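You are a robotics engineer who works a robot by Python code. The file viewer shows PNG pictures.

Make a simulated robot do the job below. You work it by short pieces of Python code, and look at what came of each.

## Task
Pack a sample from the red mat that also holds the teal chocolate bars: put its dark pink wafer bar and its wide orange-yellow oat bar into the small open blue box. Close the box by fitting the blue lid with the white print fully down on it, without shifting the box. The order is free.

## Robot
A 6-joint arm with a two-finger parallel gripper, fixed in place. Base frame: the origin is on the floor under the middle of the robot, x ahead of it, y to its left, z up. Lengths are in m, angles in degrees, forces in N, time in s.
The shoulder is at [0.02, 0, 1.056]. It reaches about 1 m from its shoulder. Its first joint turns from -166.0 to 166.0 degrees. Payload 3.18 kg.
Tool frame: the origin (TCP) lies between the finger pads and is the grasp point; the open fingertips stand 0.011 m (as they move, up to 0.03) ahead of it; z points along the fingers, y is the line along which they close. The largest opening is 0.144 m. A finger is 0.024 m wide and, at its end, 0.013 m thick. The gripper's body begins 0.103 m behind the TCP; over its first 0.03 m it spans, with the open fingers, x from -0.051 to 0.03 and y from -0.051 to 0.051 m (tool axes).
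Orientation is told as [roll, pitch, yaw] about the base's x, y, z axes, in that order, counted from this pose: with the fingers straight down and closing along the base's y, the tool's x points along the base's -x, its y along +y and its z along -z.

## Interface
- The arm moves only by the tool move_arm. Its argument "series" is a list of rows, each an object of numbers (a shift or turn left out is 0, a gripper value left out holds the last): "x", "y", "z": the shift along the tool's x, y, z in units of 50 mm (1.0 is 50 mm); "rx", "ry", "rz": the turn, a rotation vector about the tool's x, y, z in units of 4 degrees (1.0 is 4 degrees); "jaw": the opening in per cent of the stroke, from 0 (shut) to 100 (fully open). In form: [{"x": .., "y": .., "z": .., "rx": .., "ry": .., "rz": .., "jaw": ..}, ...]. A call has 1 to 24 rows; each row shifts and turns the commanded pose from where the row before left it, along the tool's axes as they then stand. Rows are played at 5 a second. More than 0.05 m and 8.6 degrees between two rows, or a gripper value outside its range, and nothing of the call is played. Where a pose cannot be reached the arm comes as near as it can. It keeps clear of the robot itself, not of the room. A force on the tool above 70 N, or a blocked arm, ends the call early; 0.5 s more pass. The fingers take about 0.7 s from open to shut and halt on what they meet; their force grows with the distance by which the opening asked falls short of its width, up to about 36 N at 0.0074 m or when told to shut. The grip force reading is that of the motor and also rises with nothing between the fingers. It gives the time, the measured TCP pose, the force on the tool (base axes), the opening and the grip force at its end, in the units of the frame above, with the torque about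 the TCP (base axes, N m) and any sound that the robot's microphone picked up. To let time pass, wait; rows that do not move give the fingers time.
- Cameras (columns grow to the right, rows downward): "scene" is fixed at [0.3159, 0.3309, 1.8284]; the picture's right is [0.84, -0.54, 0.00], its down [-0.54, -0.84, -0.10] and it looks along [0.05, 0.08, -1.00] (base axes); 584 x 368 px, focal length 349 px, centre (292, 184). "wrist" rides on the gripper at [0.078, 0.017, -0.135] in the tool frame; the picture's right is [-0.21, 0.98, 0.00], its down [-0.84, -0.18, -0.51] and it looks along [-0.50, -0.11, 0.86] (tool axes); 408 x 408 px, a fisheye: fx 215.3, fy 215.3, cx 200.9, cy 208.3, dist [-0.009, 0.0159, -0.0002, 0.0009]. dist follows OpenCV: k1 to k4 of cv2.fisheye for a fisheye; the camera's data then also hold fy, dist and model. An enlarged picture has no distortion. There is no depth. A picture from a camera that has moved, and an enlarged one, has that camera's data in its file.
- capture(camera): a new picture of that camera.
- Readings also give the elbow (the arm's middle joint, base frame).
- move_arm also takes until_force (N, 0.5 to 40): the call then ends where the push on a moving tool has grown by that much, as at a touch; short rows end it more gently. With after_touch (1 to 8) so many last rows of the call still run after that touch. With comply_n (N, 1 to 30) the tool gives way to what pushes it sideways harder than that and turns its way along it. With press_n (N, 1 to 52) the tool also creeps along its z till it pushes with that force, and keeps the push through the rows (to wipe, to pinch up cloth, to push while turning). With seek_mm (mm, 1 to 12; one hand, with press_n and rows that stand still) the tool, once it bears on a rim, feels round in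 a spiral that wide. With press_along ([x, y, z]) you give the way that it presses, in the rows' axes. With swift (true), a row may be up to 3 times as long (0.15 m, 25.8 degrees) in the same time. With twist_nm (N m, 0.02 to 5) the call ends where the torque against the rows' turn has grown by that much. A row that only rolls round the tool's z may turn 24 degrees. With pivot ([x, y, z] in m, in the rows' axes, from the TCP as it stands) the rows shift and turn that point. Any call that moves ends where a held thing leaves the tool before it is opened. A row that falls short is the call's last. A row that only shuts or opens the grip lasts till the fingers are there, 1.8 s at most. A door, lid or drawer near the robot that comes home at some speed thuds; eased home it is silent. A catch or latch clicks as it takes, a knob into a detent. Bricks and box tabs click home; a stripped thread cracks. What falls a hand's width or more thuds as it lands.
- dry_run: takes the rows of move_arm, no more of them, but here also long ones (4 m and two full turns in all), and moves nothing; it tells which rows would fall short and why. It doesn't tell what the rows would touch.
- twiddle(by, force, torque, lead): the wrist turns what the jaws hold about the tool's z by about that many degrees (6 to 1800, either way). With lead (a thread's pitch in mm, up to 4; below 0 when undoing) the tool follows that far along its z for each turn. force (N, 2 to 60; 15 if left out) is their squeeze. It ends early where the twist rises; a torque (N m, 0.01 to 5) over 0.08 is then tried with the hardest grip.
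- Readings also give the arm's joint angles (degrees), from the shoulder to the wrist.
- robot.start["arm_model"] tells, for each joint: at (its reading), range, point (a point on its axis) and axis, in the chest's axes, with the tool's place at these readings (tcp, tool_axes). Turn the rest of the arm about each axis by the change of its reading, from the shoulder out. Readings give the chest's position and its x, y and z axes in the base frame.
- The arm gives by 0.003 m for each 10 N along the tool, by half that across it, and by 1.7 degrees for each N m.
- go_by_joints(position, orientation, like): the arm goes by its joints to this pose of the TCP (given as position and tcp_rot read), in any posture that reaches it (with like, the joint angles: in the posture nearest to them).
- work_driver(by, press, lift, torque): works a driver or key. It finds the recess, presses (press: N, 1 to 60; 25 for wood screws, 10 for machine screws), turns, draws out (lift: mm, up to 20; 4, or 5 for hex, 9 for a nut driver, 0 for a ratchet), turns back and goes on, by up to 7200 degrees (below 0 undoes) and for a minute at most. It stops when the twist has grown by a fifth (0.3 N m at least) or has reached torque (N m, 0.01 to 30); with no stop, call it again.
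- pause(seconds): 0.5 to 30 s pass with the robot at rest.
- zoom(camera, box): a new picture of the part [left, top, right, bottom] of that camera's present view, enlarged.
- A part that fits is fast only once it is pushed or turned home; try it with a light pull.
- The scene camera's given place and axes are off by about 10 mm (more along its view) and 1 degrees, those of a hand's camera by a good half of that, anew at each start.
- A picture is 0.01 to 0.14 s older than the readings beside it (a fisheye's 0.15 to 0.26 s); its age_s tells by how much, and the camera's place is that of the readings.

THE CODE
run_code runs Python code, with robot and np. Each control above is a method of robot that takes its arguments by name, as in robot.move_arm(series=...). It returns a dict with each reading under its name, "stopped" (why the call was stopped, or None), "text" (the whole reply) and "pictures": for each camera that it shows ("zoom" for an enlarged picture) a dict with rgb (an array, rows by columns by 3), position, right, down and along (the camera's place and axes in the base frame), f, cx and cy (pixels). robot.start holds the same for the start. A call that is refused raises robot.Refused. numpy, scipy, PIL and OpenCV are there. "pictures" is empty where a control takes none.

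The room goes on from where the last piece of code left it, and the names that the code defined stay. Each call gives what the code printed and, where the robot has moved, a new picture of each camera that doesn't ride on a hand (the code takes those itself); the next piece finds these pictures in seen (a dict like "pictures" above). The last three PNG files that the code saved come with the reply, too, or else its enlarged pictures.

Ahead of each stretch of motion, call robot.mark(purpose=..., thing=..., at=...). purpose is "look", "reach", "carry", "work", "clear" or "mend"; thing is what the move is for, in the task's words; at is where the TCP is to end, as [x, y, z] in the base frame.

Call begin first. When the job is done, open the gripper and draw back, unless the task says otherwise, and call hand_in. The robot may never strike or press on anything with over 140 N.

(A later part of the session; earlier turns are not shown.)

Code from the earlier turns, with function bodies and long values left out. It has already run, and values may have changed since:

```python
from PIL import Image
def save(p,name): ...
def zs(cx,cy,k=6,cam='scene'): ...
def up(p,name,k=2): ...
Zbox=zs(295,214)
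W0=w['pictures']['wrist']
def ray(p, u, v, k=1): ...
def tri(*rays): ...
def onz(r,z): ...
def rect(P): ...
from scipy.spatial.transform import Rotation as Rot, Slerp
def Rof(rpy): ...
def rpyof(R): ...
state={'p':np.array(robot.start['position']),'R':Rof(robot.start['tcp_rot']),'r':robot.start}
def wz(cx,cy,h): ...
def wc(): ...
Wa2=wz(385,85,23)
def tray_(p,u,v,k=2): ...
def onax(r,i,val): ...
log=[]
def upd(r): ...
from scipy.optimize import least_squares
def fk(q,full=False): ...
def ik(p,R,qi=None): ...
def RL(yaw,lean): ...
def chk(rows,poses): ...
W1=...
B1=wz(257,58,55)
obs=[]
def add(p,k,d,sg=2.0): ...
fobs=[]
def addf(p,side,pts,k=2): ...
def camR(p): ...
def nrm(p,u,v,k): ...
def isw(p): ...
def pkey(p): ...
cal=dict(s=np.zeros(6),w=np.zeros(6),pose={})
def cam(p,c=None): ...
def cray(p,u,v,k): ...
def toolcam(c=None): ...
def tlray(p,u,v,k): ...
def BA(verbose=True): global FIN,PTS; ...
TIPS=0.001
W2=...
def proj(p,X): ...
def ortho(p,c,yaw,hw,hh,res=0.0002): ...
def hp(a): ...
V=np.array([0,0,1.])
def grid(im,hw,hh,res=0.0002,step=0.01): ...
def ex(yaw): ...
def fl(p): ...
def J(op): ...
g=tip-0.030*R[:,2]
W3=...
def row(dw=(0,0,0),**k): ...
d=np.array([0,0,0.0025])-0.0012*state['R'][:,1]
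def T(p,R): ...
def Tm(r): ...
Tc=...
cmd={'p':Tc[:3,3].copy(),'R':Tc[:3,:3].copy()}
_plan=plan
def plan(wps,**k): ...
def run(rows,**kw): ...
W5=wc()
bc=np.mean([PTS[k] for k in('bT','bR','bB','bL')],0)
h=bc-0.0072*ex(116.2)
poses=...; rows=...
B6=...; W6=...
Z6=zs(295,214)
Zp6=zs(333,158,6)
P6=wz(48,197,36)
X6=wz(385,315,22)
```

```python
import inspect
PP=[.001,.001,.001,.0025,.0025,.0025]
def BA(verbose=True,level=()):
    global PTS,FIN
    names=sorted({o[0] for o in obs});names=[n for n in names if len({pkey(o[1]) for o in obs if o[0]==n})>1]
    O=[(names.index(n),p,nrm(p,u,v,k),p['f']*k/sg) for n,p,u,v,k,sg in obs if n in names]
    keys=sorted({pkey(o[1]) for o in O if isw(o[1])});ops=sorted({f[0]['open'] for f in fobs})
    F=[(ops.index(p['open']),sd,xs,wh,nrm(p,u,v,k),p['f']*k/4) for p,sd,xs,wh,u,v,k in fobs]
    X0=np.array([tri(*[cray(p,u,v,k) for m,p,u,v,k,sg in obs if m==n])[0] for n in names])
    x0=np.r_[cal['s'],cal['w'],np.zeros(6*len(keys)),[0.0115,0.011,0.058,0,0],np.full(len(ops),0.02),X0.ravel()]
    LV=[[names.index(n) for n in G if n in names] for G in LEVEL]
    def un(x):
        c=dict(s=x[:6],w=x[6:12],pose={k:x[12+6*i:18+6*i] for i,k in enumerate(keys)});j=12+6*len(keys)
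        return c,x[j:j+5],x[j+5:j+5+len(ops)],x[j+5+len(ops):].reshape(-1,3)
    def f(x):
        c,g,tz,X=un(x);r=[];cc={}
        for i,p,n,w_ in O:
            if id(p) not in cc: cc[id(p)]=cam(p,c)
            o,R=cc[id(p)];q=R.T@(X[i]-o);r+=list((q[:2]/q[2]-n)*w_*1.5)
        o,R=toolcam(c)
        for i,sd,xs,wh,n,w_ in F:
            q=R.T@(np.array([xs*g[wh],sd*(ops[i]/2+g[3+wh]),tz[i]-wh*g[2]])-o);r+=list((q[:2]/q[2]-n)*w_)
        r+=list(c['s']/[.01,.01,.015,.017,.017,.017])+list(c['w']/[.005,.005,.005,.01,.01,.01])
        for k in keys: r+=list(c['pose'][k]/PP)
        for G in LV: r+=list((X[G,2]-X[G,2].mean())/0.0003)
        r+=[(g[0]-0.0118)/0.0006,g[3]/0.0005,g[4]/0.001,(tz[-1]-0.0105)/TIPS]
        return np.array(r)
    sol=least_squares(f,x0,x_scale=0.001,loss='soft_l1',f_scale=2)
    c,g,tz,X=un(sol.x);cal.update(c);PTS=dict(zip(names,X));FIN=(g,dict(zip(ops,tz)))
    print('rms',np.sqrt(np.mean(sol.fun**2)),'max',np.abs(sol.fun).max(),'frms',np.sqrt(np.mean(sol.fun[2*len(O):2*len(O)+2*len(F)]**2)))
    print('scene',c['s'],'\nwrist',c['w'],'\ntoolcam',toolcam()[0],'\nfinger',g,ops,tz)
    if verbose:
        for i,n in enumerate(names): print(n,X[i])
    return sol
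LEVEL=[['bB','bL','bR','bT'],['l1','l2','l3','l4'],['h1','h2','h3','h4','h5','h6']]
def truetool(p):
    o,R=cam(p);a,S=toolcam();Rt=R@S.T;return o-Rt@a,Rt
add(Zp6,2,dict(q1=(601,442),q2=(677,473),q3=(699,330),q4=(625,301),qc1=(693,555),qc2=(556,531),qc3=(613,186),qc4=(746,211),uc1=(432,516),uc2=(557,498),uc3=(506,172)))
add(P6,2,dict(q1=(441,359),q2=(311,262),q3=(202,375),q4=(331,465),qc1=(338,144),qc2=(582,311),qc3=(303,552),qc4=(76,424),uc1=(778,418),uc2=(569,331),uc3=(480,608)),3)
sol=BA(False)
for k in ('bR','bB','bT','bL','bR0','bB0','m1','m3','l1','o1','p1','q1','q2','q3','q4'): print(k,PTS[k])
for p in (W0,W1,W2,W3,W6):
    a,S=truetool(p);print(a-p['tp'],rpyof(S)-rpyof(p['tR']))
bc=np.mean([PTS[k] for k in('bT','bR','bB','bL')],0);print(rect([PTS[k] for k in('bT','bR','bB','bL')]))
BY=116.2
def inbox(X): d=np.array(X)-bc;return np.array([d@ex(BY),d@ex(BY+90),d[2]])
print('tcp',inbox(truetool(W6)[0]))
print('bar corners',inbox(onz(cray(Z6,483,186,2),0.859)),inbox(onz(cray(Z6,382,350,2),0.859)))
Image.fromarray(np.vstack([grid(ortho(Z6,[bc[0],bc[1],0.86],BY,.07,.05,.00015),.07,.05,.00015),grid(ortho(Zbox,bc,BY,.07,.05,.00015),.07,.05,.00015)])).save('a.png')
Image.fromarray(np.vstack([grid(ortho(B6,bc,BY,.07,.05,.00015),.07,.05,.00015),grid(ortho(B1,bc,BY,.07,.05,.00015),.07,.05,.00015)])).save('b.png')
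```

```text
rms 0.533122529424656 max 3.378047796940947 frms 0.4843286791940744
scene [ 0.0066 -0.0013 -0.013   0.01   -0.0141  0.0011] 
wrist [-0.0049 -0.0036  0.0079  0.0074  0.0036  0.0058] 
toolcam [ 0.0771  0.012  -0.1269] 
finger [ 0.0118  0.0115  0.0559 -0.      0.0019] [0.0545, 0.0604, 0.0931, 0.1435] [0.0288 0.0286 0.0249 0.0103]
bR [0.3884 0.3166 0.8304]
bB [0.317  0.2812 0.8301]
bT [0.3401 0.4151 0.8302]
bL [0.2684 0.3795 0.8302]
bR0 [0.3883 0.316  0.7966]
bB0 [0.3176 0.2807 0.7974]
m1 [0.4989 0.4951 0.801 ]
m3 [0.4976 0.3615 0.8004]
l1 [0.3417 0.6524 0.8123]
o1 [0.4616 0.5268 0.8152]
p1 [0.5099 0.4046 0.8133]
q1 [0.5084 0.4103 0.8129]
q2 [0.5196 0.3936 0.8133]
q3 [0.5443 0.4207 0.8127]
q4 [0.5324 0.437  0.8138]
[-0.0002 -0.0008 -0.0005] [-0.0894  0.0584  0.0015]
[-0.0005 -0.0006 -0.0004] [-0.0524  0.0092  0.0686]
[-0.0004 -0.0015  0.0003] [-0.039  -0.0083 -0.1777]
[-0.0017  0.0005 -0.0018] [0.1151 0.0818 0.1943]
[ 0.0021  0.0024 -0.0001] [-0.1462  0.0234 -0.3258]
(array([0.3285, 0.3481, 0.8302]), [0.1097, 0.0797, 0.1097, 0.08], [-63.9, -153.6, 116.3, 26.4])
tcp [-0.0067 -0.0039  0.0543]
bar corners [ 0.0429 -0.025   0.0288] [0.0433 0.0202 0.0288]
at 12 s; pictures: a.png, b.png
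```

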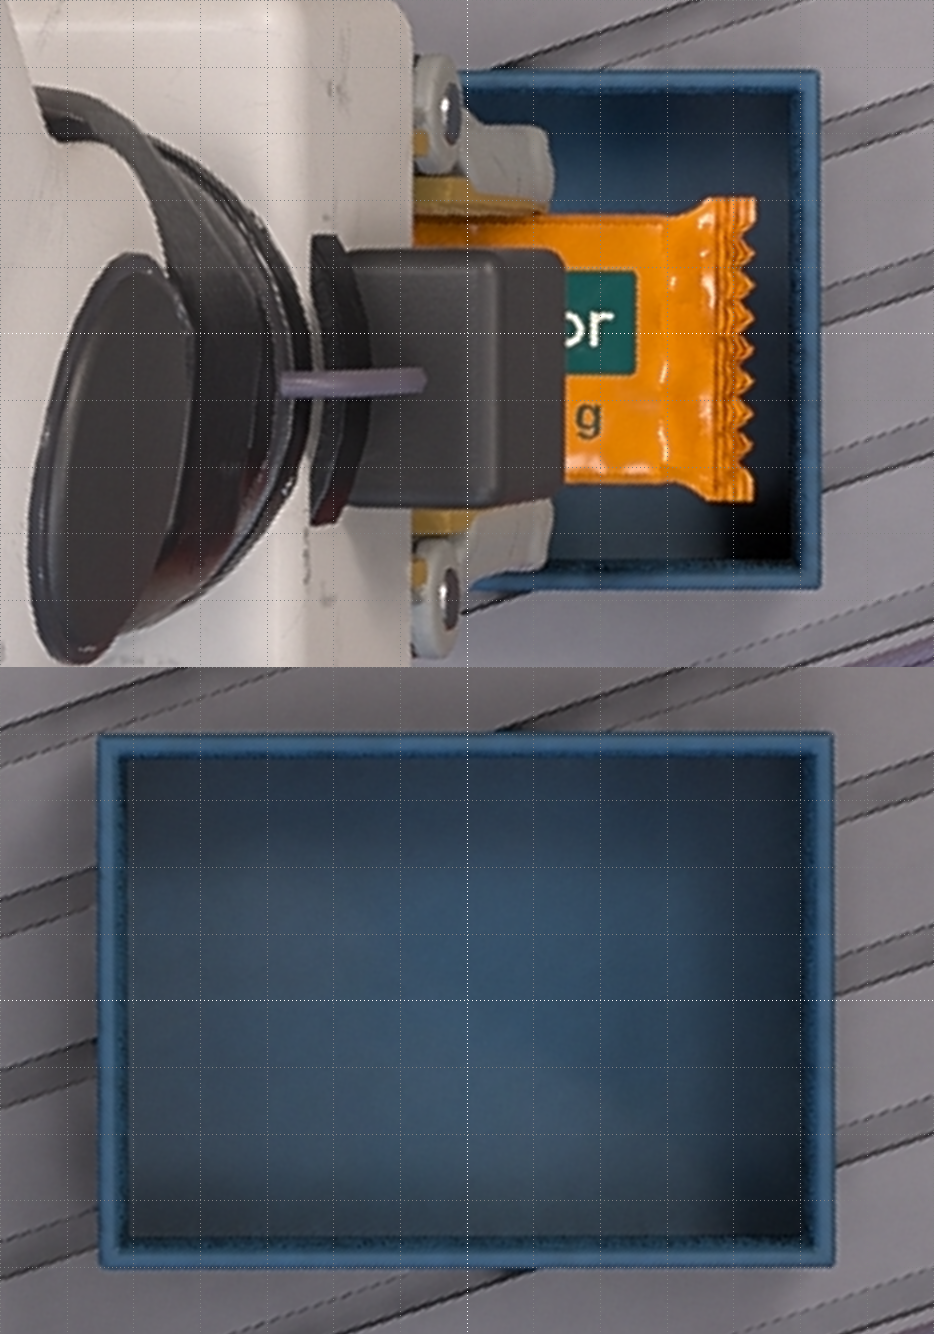

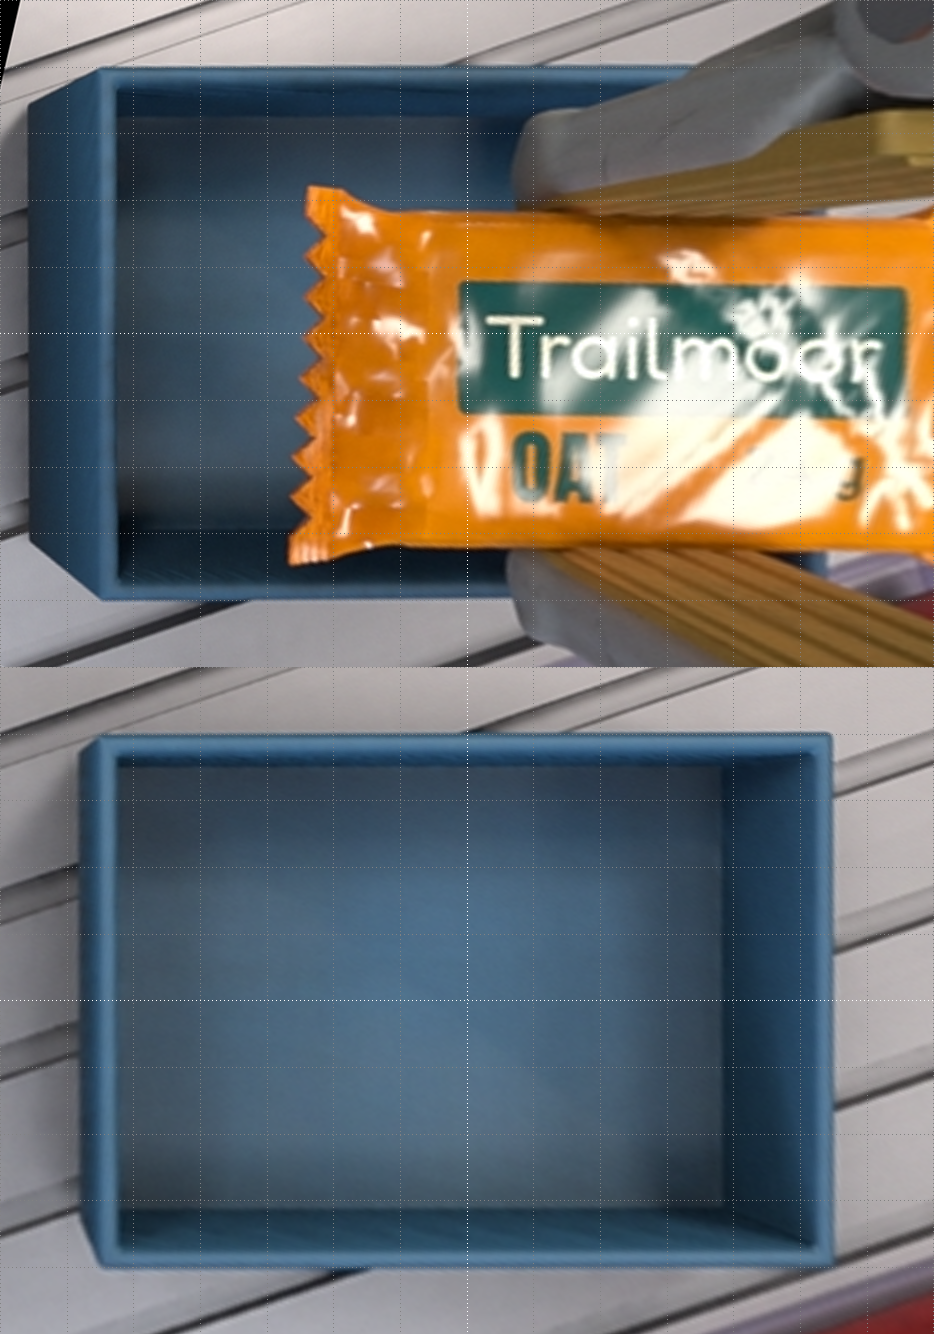

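```python
a=cmd['p']+0.0029*ex(BY+90)+0.0005*ex(BY)
Rb=RL(116.6,15.3)
rows,poses=plan([([a[0],a[1],0.870],Rb),([a[0],a[1],0.840],Rb)],speed=0.011)
r=run(rows)
Z7=zs(295,214);B7=wz(203,185,85)
Image.fromarray(grid(ortho(Z7,[bc[0],bc[1],0.825],BY,.07,.05,.00012),.07,.05,.00012)).save('a.png');up(B7,'b.png',3)
```

```text
clock: 13.9
position: [0.3288, 0.342, 0.8399]
tcp_rot: [0.1, -15.2, 116.5]
force: [-0.4, 0.4, 1.4]
moment: [-0.06, 0.02, -0.02]
opening: 0.0399
finger_force: 14.2
joint angles: [-39.3, 31.9, 0.0, 118.3, 30.6, 30.1, -103.9]
elbow: [0.2052, 0.1518, 1.3692]
joints allow a turn about the tool's z of: [270.0, -70.0]
chest position: [-0.0008, -0.0003, 1.0564]
chest axes: [[1.0, 0.0, 0.0], [0.0, 1.0, 0.0], [0.0, 0.0, 1.0]]
stopped None meas-cmd [-0.0007  0.0002 -0.0001] [ 0.1  0.1 -0.1]
at 14 s; pictures: scene, a.png, b.png
```

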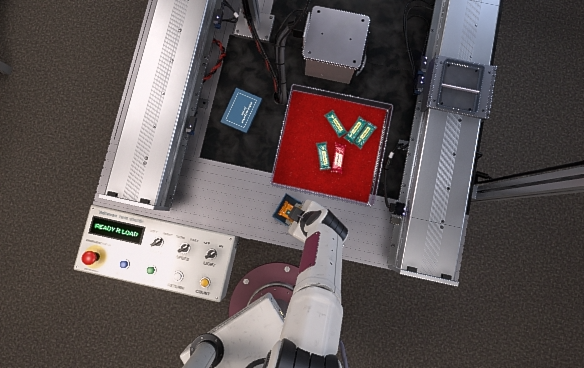

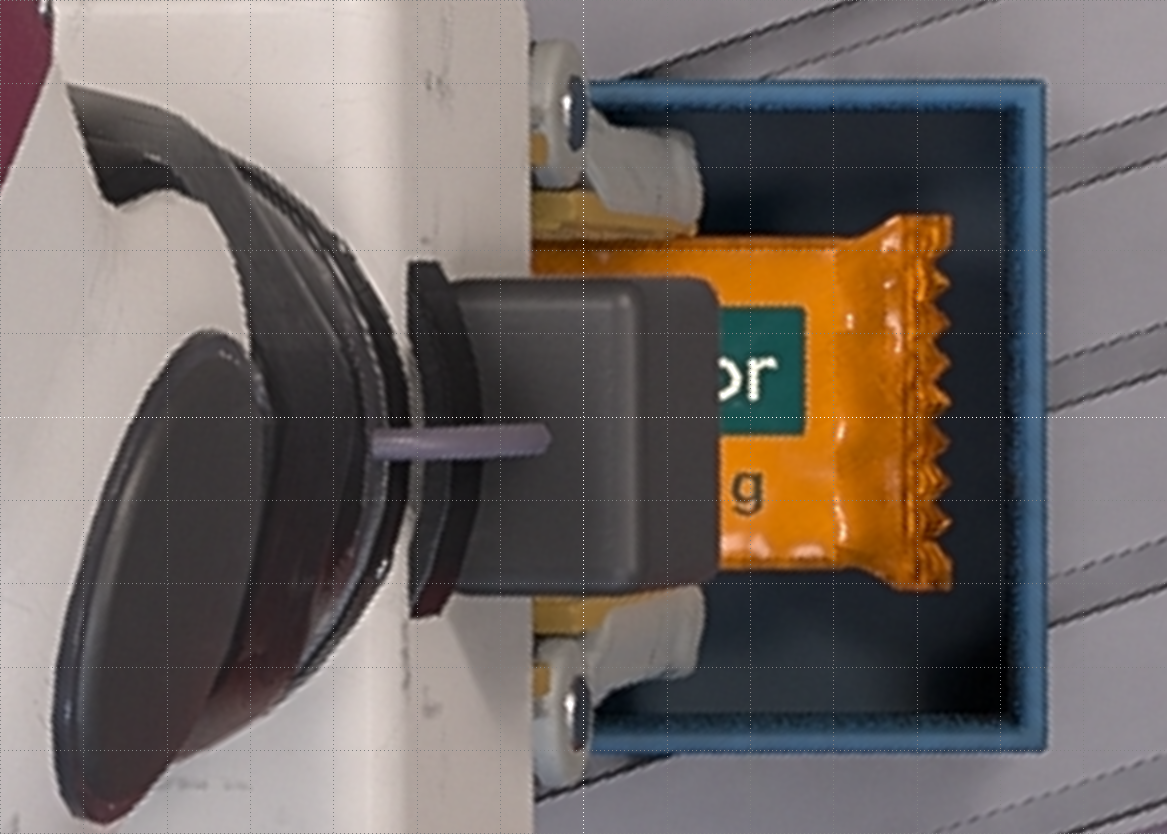

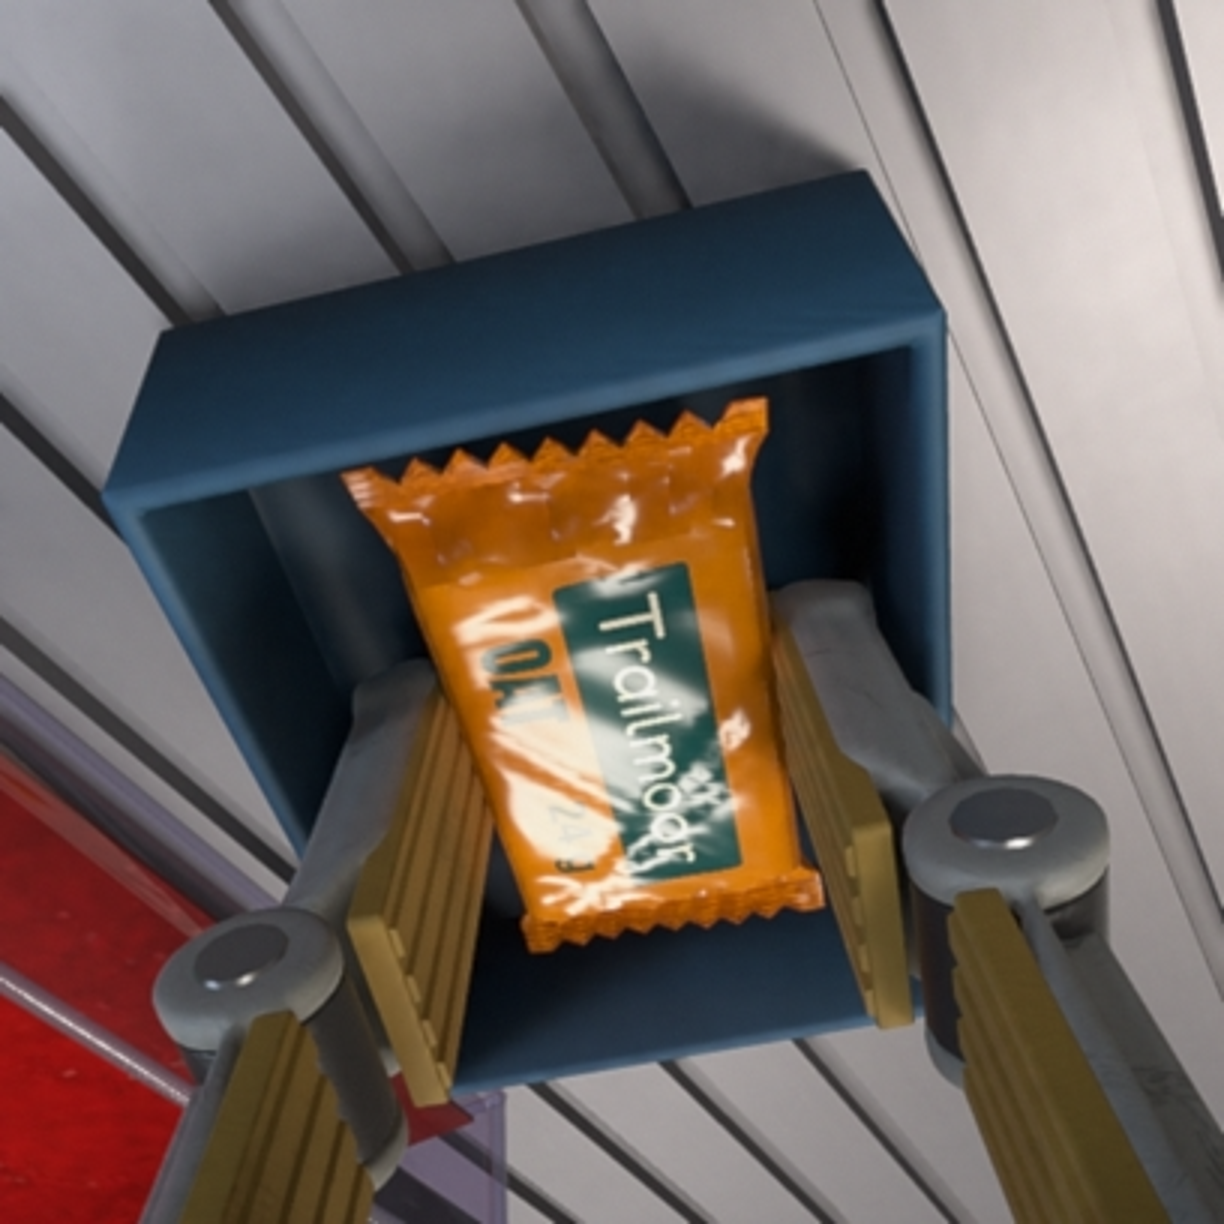

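```python
def row(dw=(0,0,0),**k):
    d=cmd['R'].T@np.array(dw,float)/0.05
    return dict(x=float(d[0]),y=float(d[1]),z=float(d[2]),**k)
DZ=np.array([0,0,1.])
rows=[row(-0.0015*DZ-0.0006*ex(BY+90)),row(-0.0015*DZ-0.0005*ex(BY+90))]+[row(-0.0012*DZ)]*6
r=run(rows,until_force=2.5)
Z7=zs(295,214)
Image.fromarray(grid(ortho(Z7,[bc[0],bc[1],0.825],BY,.07,.05,.00012),.07,.05,.00012)).save('a.png')
```

```text
clock: 15.2
position: [0.3295, 0.3418, 0.8368]
tcp_rot: [0.1, -15.2, 116.5]
force: [-0.2, -0.2, 0.3]
moment: [0.0, -0.01, 0.01]
opening: 0.0399
finger_force: 13.7
joint angles: [-39.3, 32.4, 0.0, 118.2, 31.0, 29.8, -104.3]
elbow: [0.2085, 0.1555, 1.3668]
joints allow a turn about the tool's z of: [270.0, -60.0]
chest position: [-0.0008, -0.0003, 1.0564]
chest axes: [[1.0, 0.0, 0.0], [0.0, 1.0, 0.0], [0.0, 0.0, 1.0]]
stopped in row 4: the force on the tool changed by as much as was asked; the commanded pose now lies on the row's line, as far along as the tool got
stopped stopped in row 4: the force on the tool changed by as much as was asked; the commanded pose now lies on the row's line, as far along as the tool got meas-cmd [-0.001  -0.0005  0.007 ] [ 0.1  0.1 -0.1]
at 15 s; pictures: scene, a.png
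```

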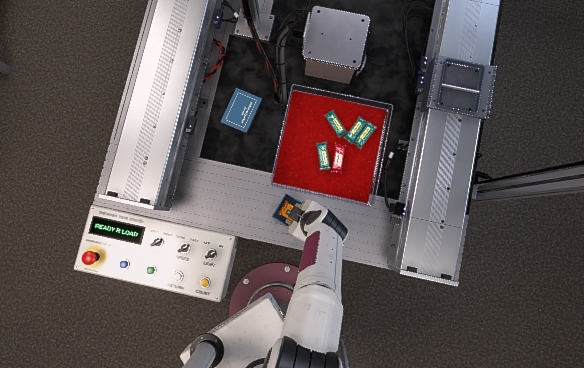

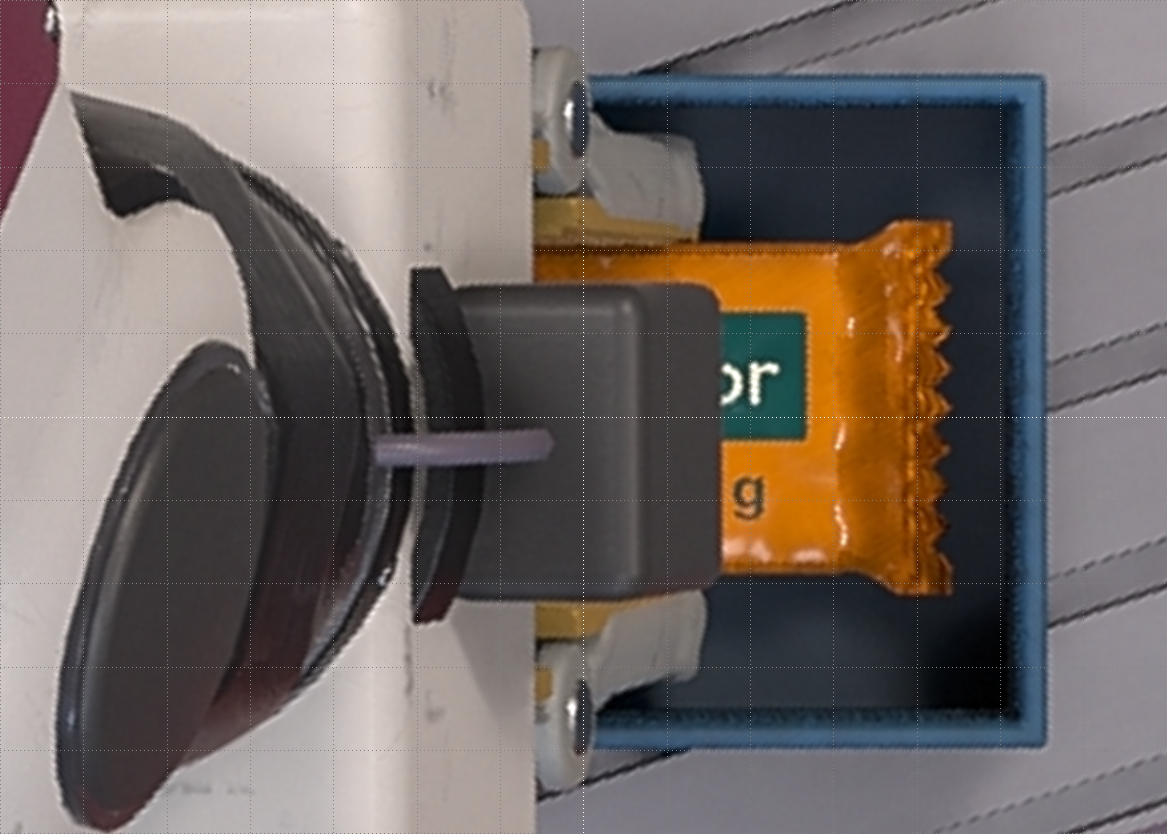

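```python
for uv,c_ in (((779,424),(1,1)),((721,928),(1,-1))):
    print('floor',tri(cray(B1,*uv,3),(bc+c_[0]*0.0523*ex(BY)+c_[1]*0.0373*ex(BY+90),V)))
robot.mark(purpose='clear',thing='wide orange-yellow oat bar',at=[0.3295,0.3418,0.885])
r=run([row(0.004*DZ),dict(jaw=J(0.043))])
Z7=zs(295,214);B8=wz(203,185,85);up(B8,'b.png',3)
Image.fromarray(grid(ortho(Z7,[bc[0],bc[1],0.825],BY,.07,.05,.00012),.07,.05,.00012)).save('a.png')
```

```text
floor (array([0.2721, 0.3787, 0.799 ]), [0.0002, 0.0002])
floor (array([0.3385, 0.4115, 0.7997]), [0.0003, 0.0003])
clock: 16.2
position: [0.3301, 0.3417, 0.8407]
tcp_rot: [0.1, -15.2, 116.5]
force: [-0.2, 0.0, 0.3]
moment: [-0.02, 0.0, 0.01]
opening: 0.0419
finger_force: 0.0
joint angles: [-39.3, 31.9, 0.0, 118.1, 30.4, 30.3, -103.6]
elbow: [0.2045, 0.1505, 1.3696]
joints allow a turn about the tool's z of: [270.0, -70.0]
chest position: [-0.0008, -0.0003, 1.0564]
chest axes: [[1.0, 0.0, 0.0], [0.0, 1.0, 0.0], [0.0, 0.0, 1.0]]
stopped None meas-cmd [ 0.0006 -0.0001 -0.0001] [0. 0. 0.]
at 16 s; pictures: scene, b.png, a.png
```

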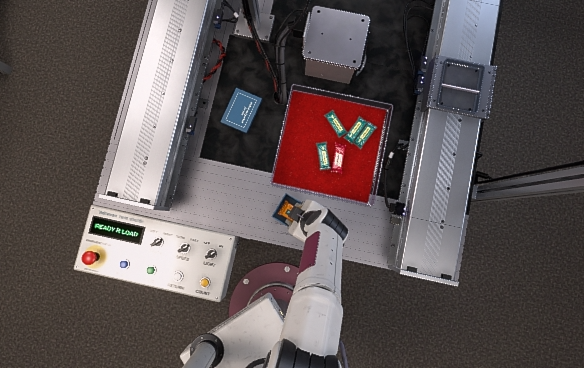

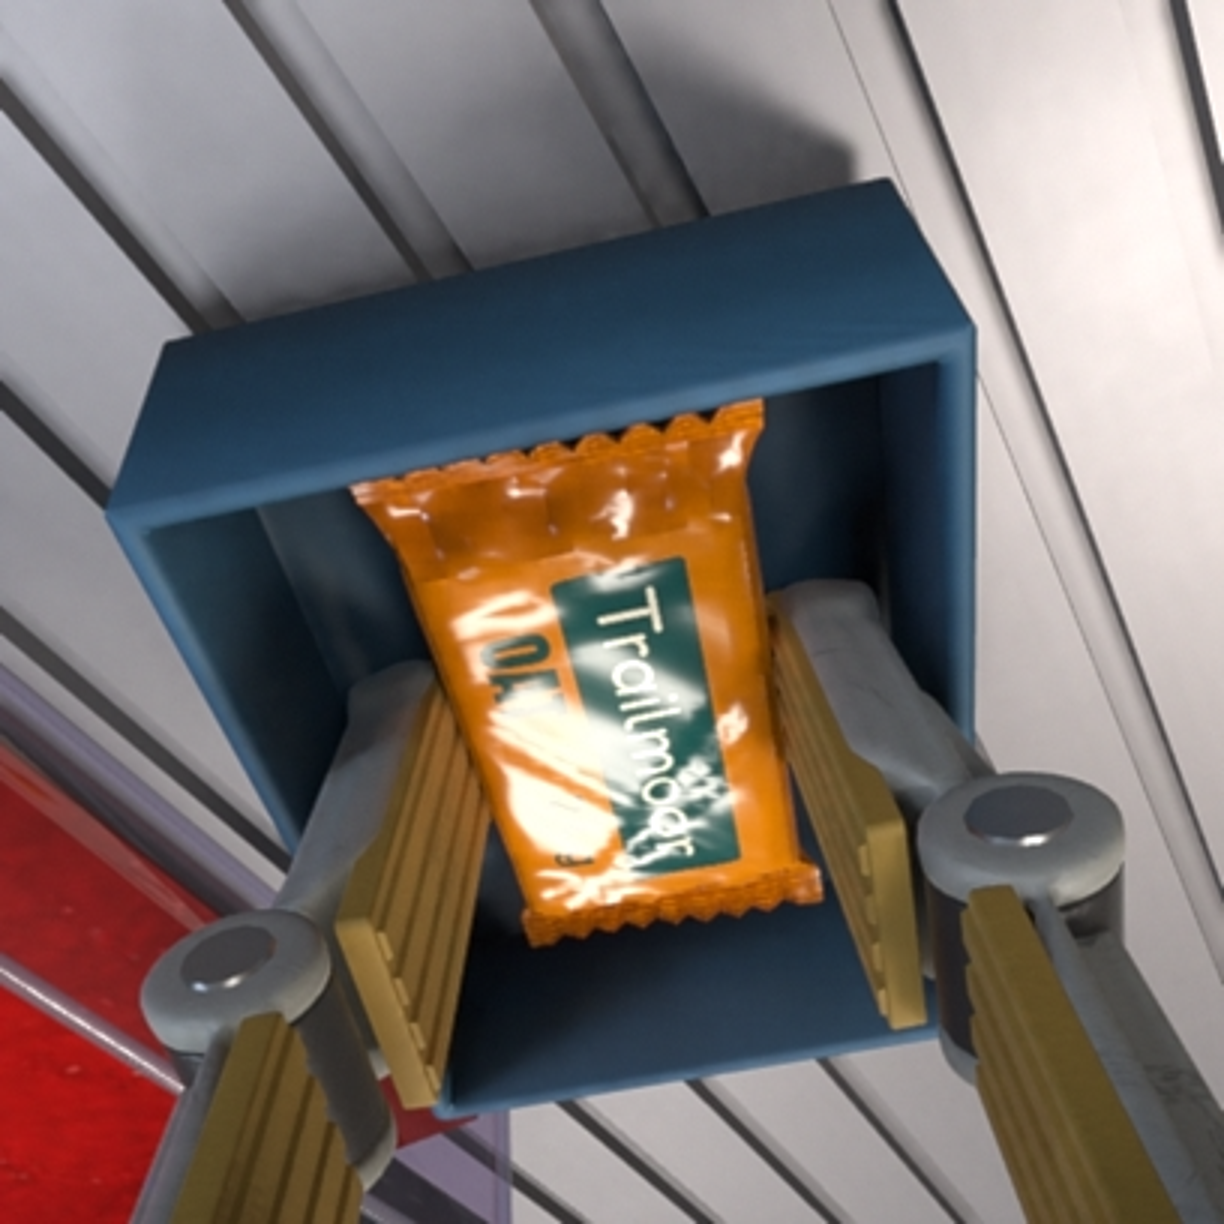

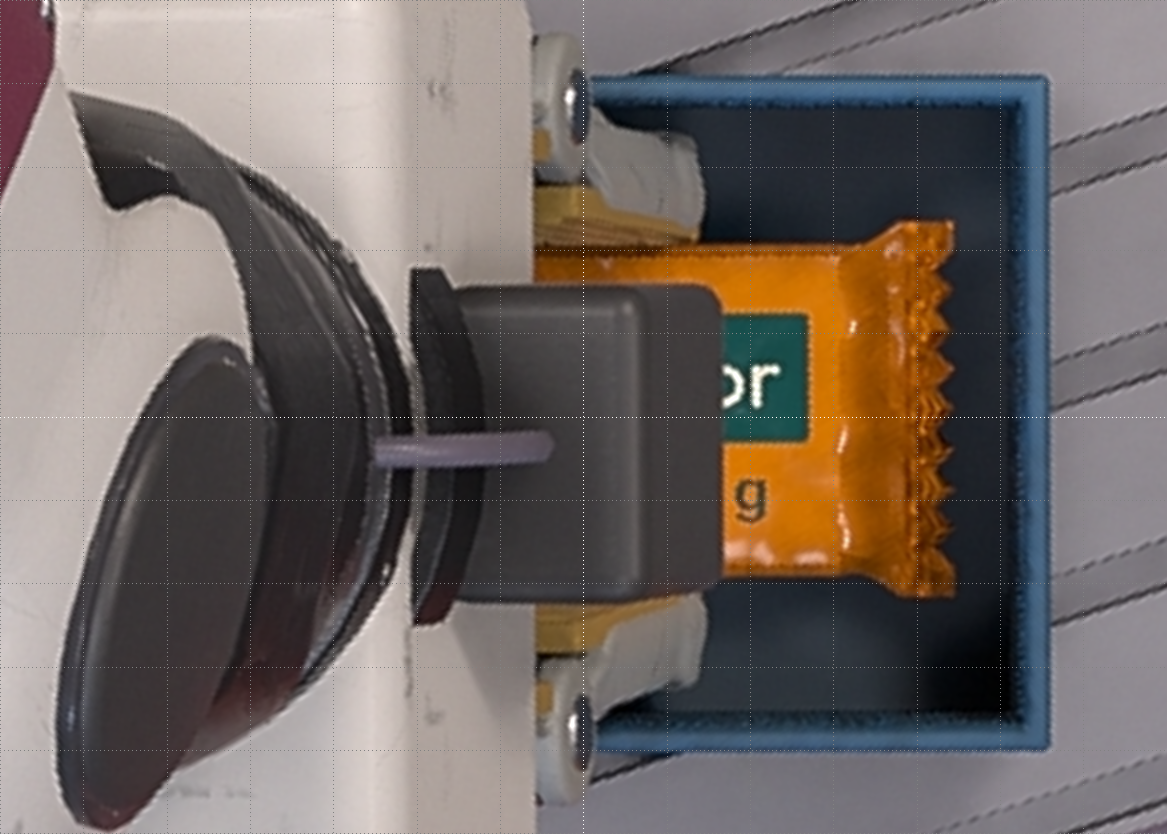

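```python
BL,BW,BH=0.1098,0.0799,0.0333
def boxpnp(p,pts,k=3):
    # pts: {(sx,sy,top):(u,v)} -> pose in base frame from the picture's pose
    def f(x):
        R=Rot.from_euler('xyz',x[3:],degrees=True).as_matrix();r=[]
        for (sx,sy,t),uv in pts.items():
            r+=list(proj(p,x[:3]+R@np.array([sx*BL/2,sy*BW/2,(t-1)*BH]))*k-uv)
        return r
    s_=least_squares(f,np.r_[bc,0,0,BY],x_scale=[.001]*3+[1]*3);return s_.x,np.abs(s_.fun).max()
print(boxpnp(B7,{(-1,-1,1):(101,494),(-1,1,1):(946,314),(-1,-1,0):(161,333),(-1,1,0):(866,168)}))
print(boxpnp(B8,{(-1,-1,1):(106,512),(-1,1,1):(977,326),(-1,-1,0):(166,343),(-1,1,0):(890,177),(1,-1,1):(436,1120)}))
def cmpbox(Z,z=0.83):
    return np.vstack([grid(ortho(p,bc+0.035*ex(BY),BY,.03,.047,.00008),.03,.047,.00008).transpose(1,0,2) for p in (Zbox,Z)])
Image.fromarray(cmpbox(Z7)).save('a.png')
FL8=wz(160,215,32);FR8=wz(250,200,32);up(FL8,'b.png');up(FR8,'c.png')
```

```text
(array([  0.3261,   0.3494,   0.8291,   0.2871,   0.5737, 116.2067]), np.float64(1.7102280022847935))
(array([  0.3266,   0.347 ,   0.8343,   0.0631,   0.2899, 116.1388]), np.float64(1.6383303302080492))
at 16 s; pictures: a.png, b.png, c.png
```

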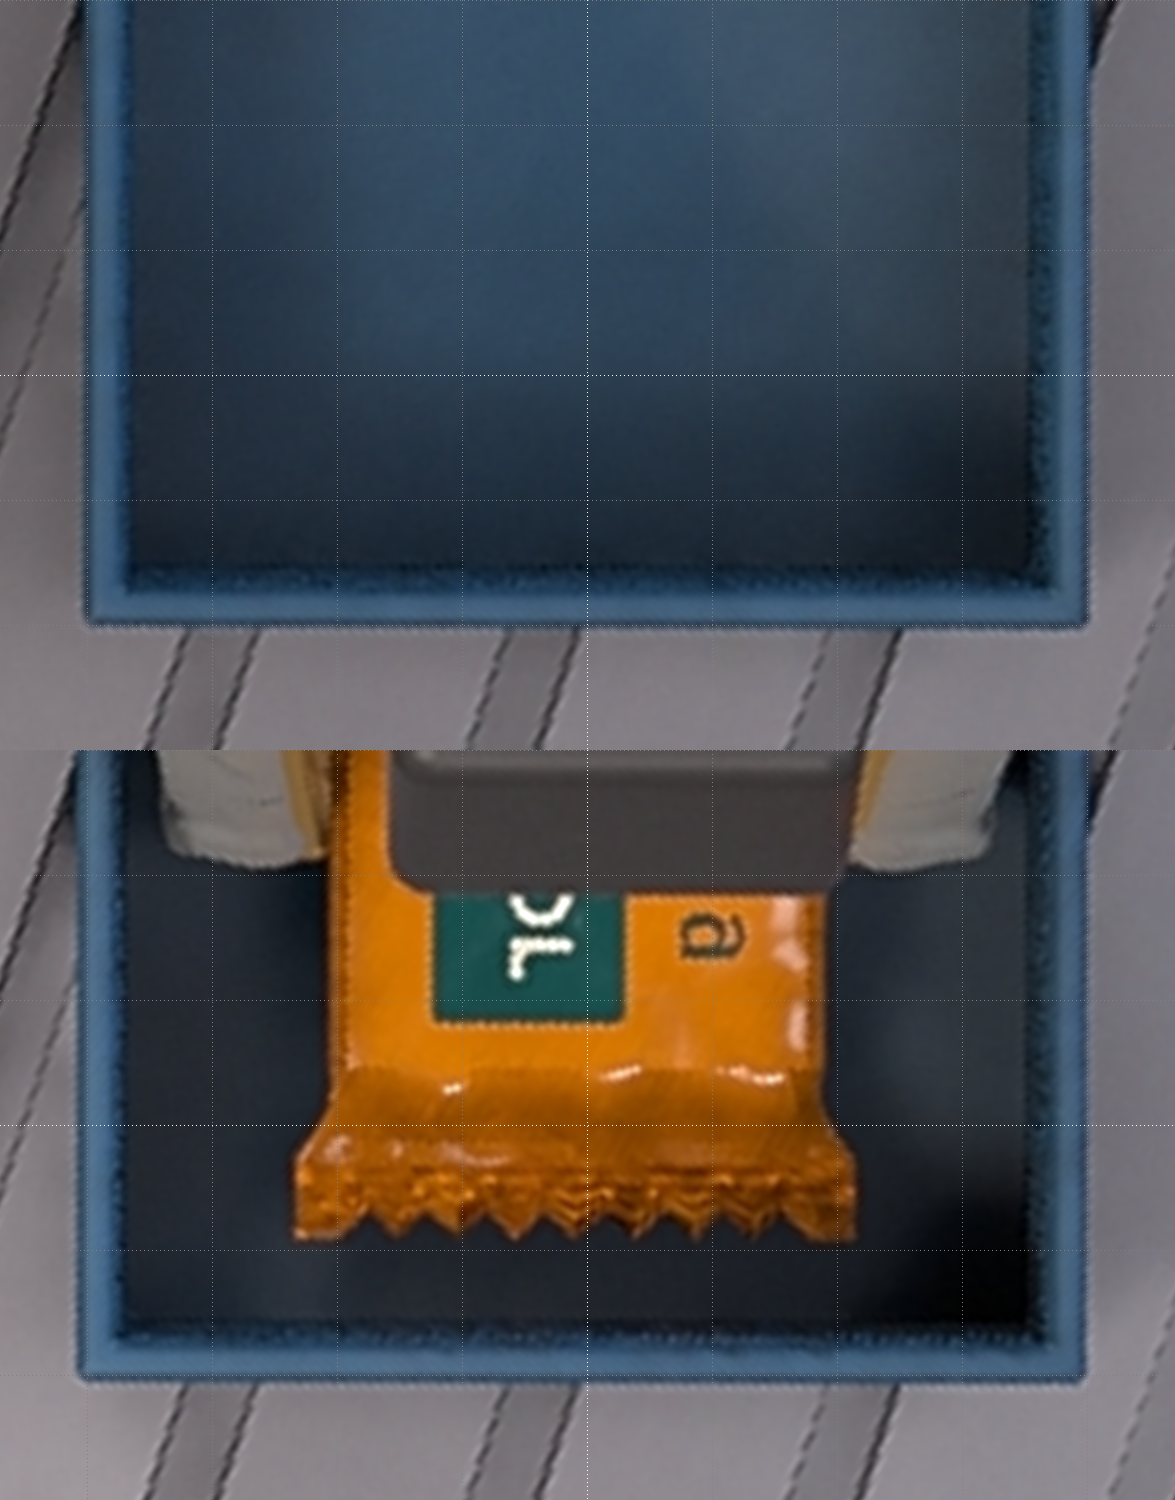

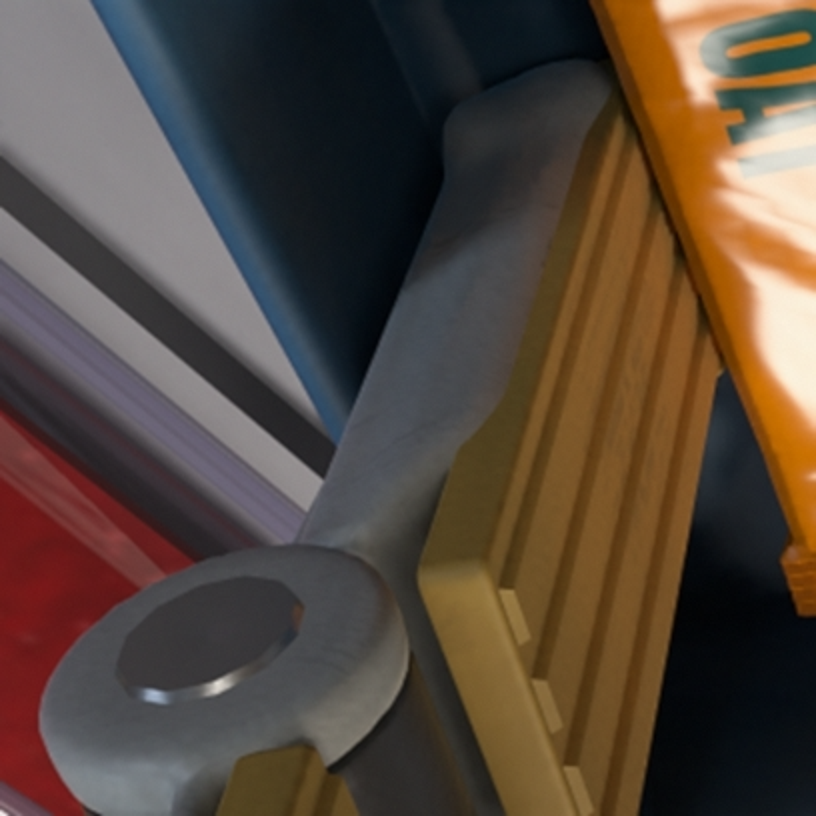

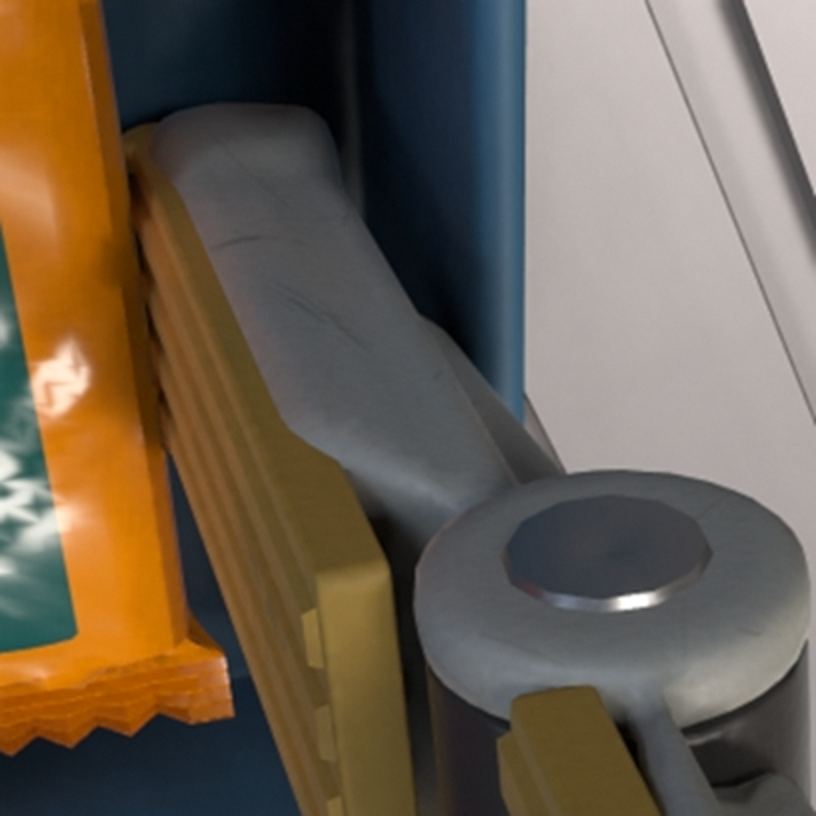

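```python
robot.mark(purpose='mend',thing='small open blue box',at=fl(state['p']))
r=run([dict(jaw=J(0.0335))])
Z9=zs(295,214);B9=wz(203,185,85);up(B9,'b.png',3)
Image.fromarray(cmpbox(Z9)).save('a.png')
```

```text
clock: 17.0
position: [0.3301, 0.3417, 0.8406]
tcp_rot: [0.1, -15.2, 116.5]
force: [-1.0, -0.2, 0.2]
mean force: [-0.16, -0.12, -0.05]
moment: [-0.03, 0.0, 0.02]
opening: 0.04
finger_force: 24.8
joint angles: [-39.3, 31.9, 0.0, 118.1, 30.4, 30.3, -103.6]
elbow: [0.2045, 0.1505, 1.3696]
joints allow a turn about the tool's z of: [270.0, -70.0]
chest position: [-0.0008, -0.0003, 1.0564]
chest axes: [[1.0, 0.0, 0.0], [0.0, 1.0, 0.0], [0.0, 0.0, 1.0]]
stopped None meas-cmd [ 0.0006 -0.0001 -0.0002] [0. 0. 0.]
at 17 s; pictures: scene, b.png, a.png
```

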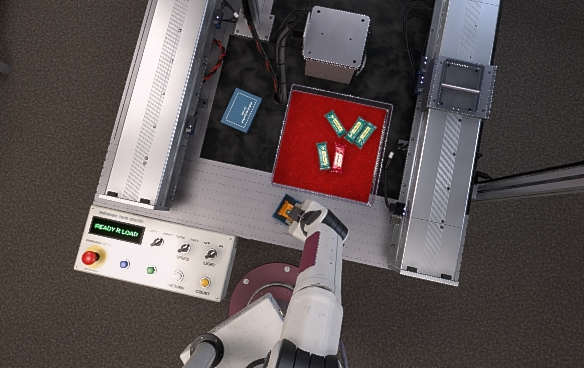

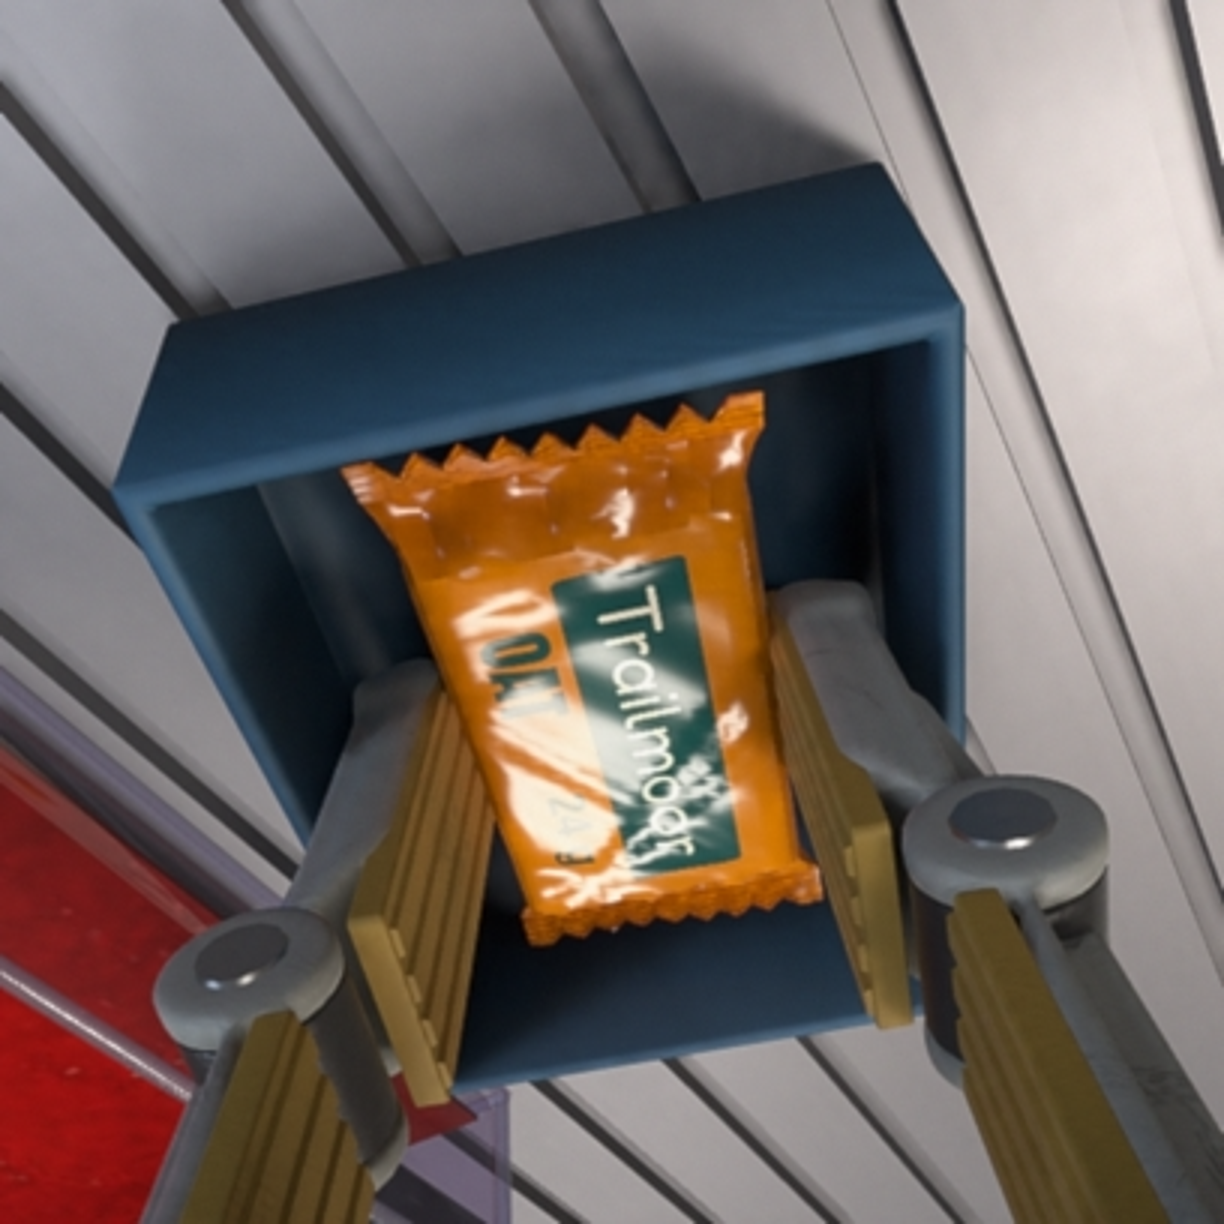

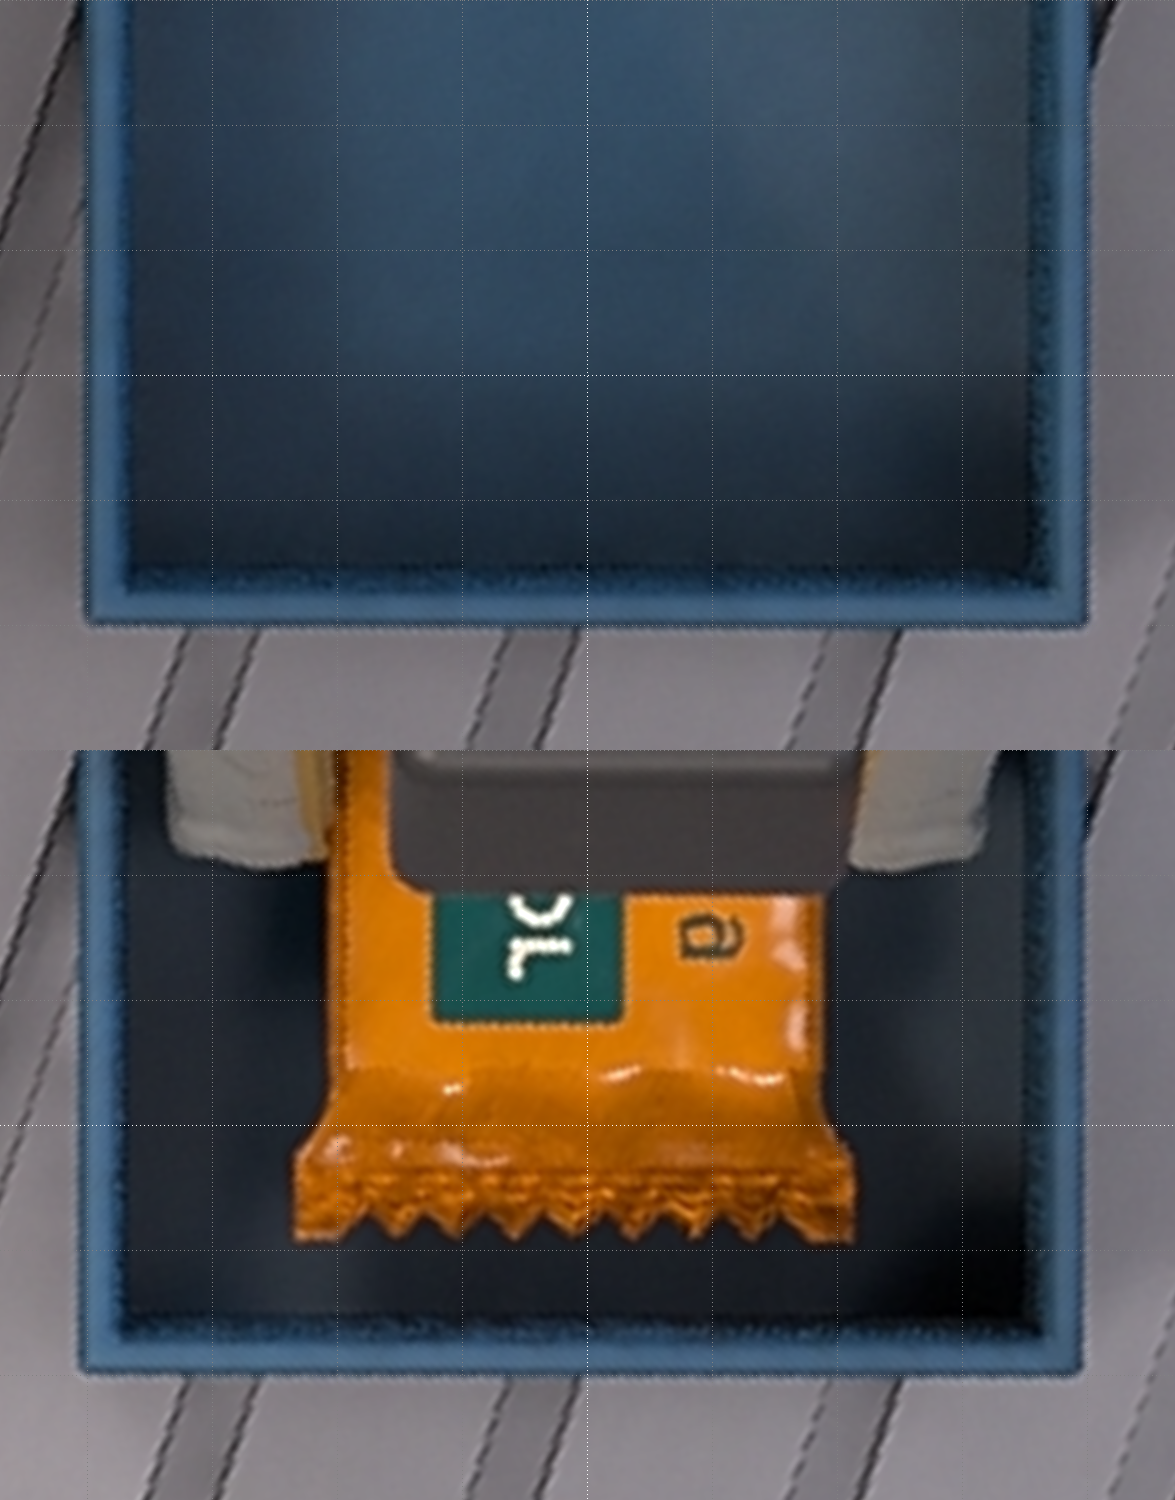

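```python
robot.mark(purpose='clear',thing='wide orange-yellow oat bar',at=[0.3295,0.3418,0.885])
r=run([row(0.003*DZ)])
r=run([dict(jaw=J(0.043))])
Z9=zs(295,214);B10=wz(203,185,85);up(B10,'b.png',3)
Image.fromarray(cmpbox(Z9)).save('a.png')
```

```text
clock: 17.6
position: [0.33, 0.3413, 0.8431]
tcp_rot: [0.1, -15.2, 116.5]
force: [-0.1, 1.1, 0.5]
moment: [-0.02, 0.01, -0.03]
opening: 0.04
finger_force: 24.8
joint angles: [-39.3, 31.5, 0.0, 118.1, 30.1, 30.7, -103.2]
elbow: [0.2036, 0.1507, 1.3727]
joints allow a turn about the tool's z of: [270.0, -70.0]
chest position: [-0.0008, -0.0003, 1.0564]
chest axes: [[1.0, 0.0, 0.0], [0.0, 1.0, 0.0], [0.0, 0.0, 1.0]]
stopped None meas-cmd [ 0.0005 -0.0005 -0.0007] [0. 0. 0.]
clock: 18.3
position: [0.33, 0.3414, 0.8431]
tcp_rot: [0.1, -15.2, 116.5]
force: [0.2, 0.8, -0.2]
mean force: [0.07, 0.22, -0.28]
moment: [-0.03, -0.05, 0.0]
opening: 0.0432
finger_force: 0.1
joint angles: [-39.3, 31.5, 0.0, 118.1, 30.1, 30.7, -103.2]
elbow: [0.2036, 0.1507, 1.3727]
joints allow a turn about the tool's z of: [270.0, -70.0]
chest position: [-0.0008, -0.0003, 1.0564]
chest axes: [[1.0, 0.0, 0.0], [0.0, 1.0, 0.0], [0.0, 0.0, 1.0]]
stopped None meas-cmd [ 0.0005 -0.0004 -0.0007] [0. 0. 0.]
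at 18 s; pictures: scene, b.png, a.png
```

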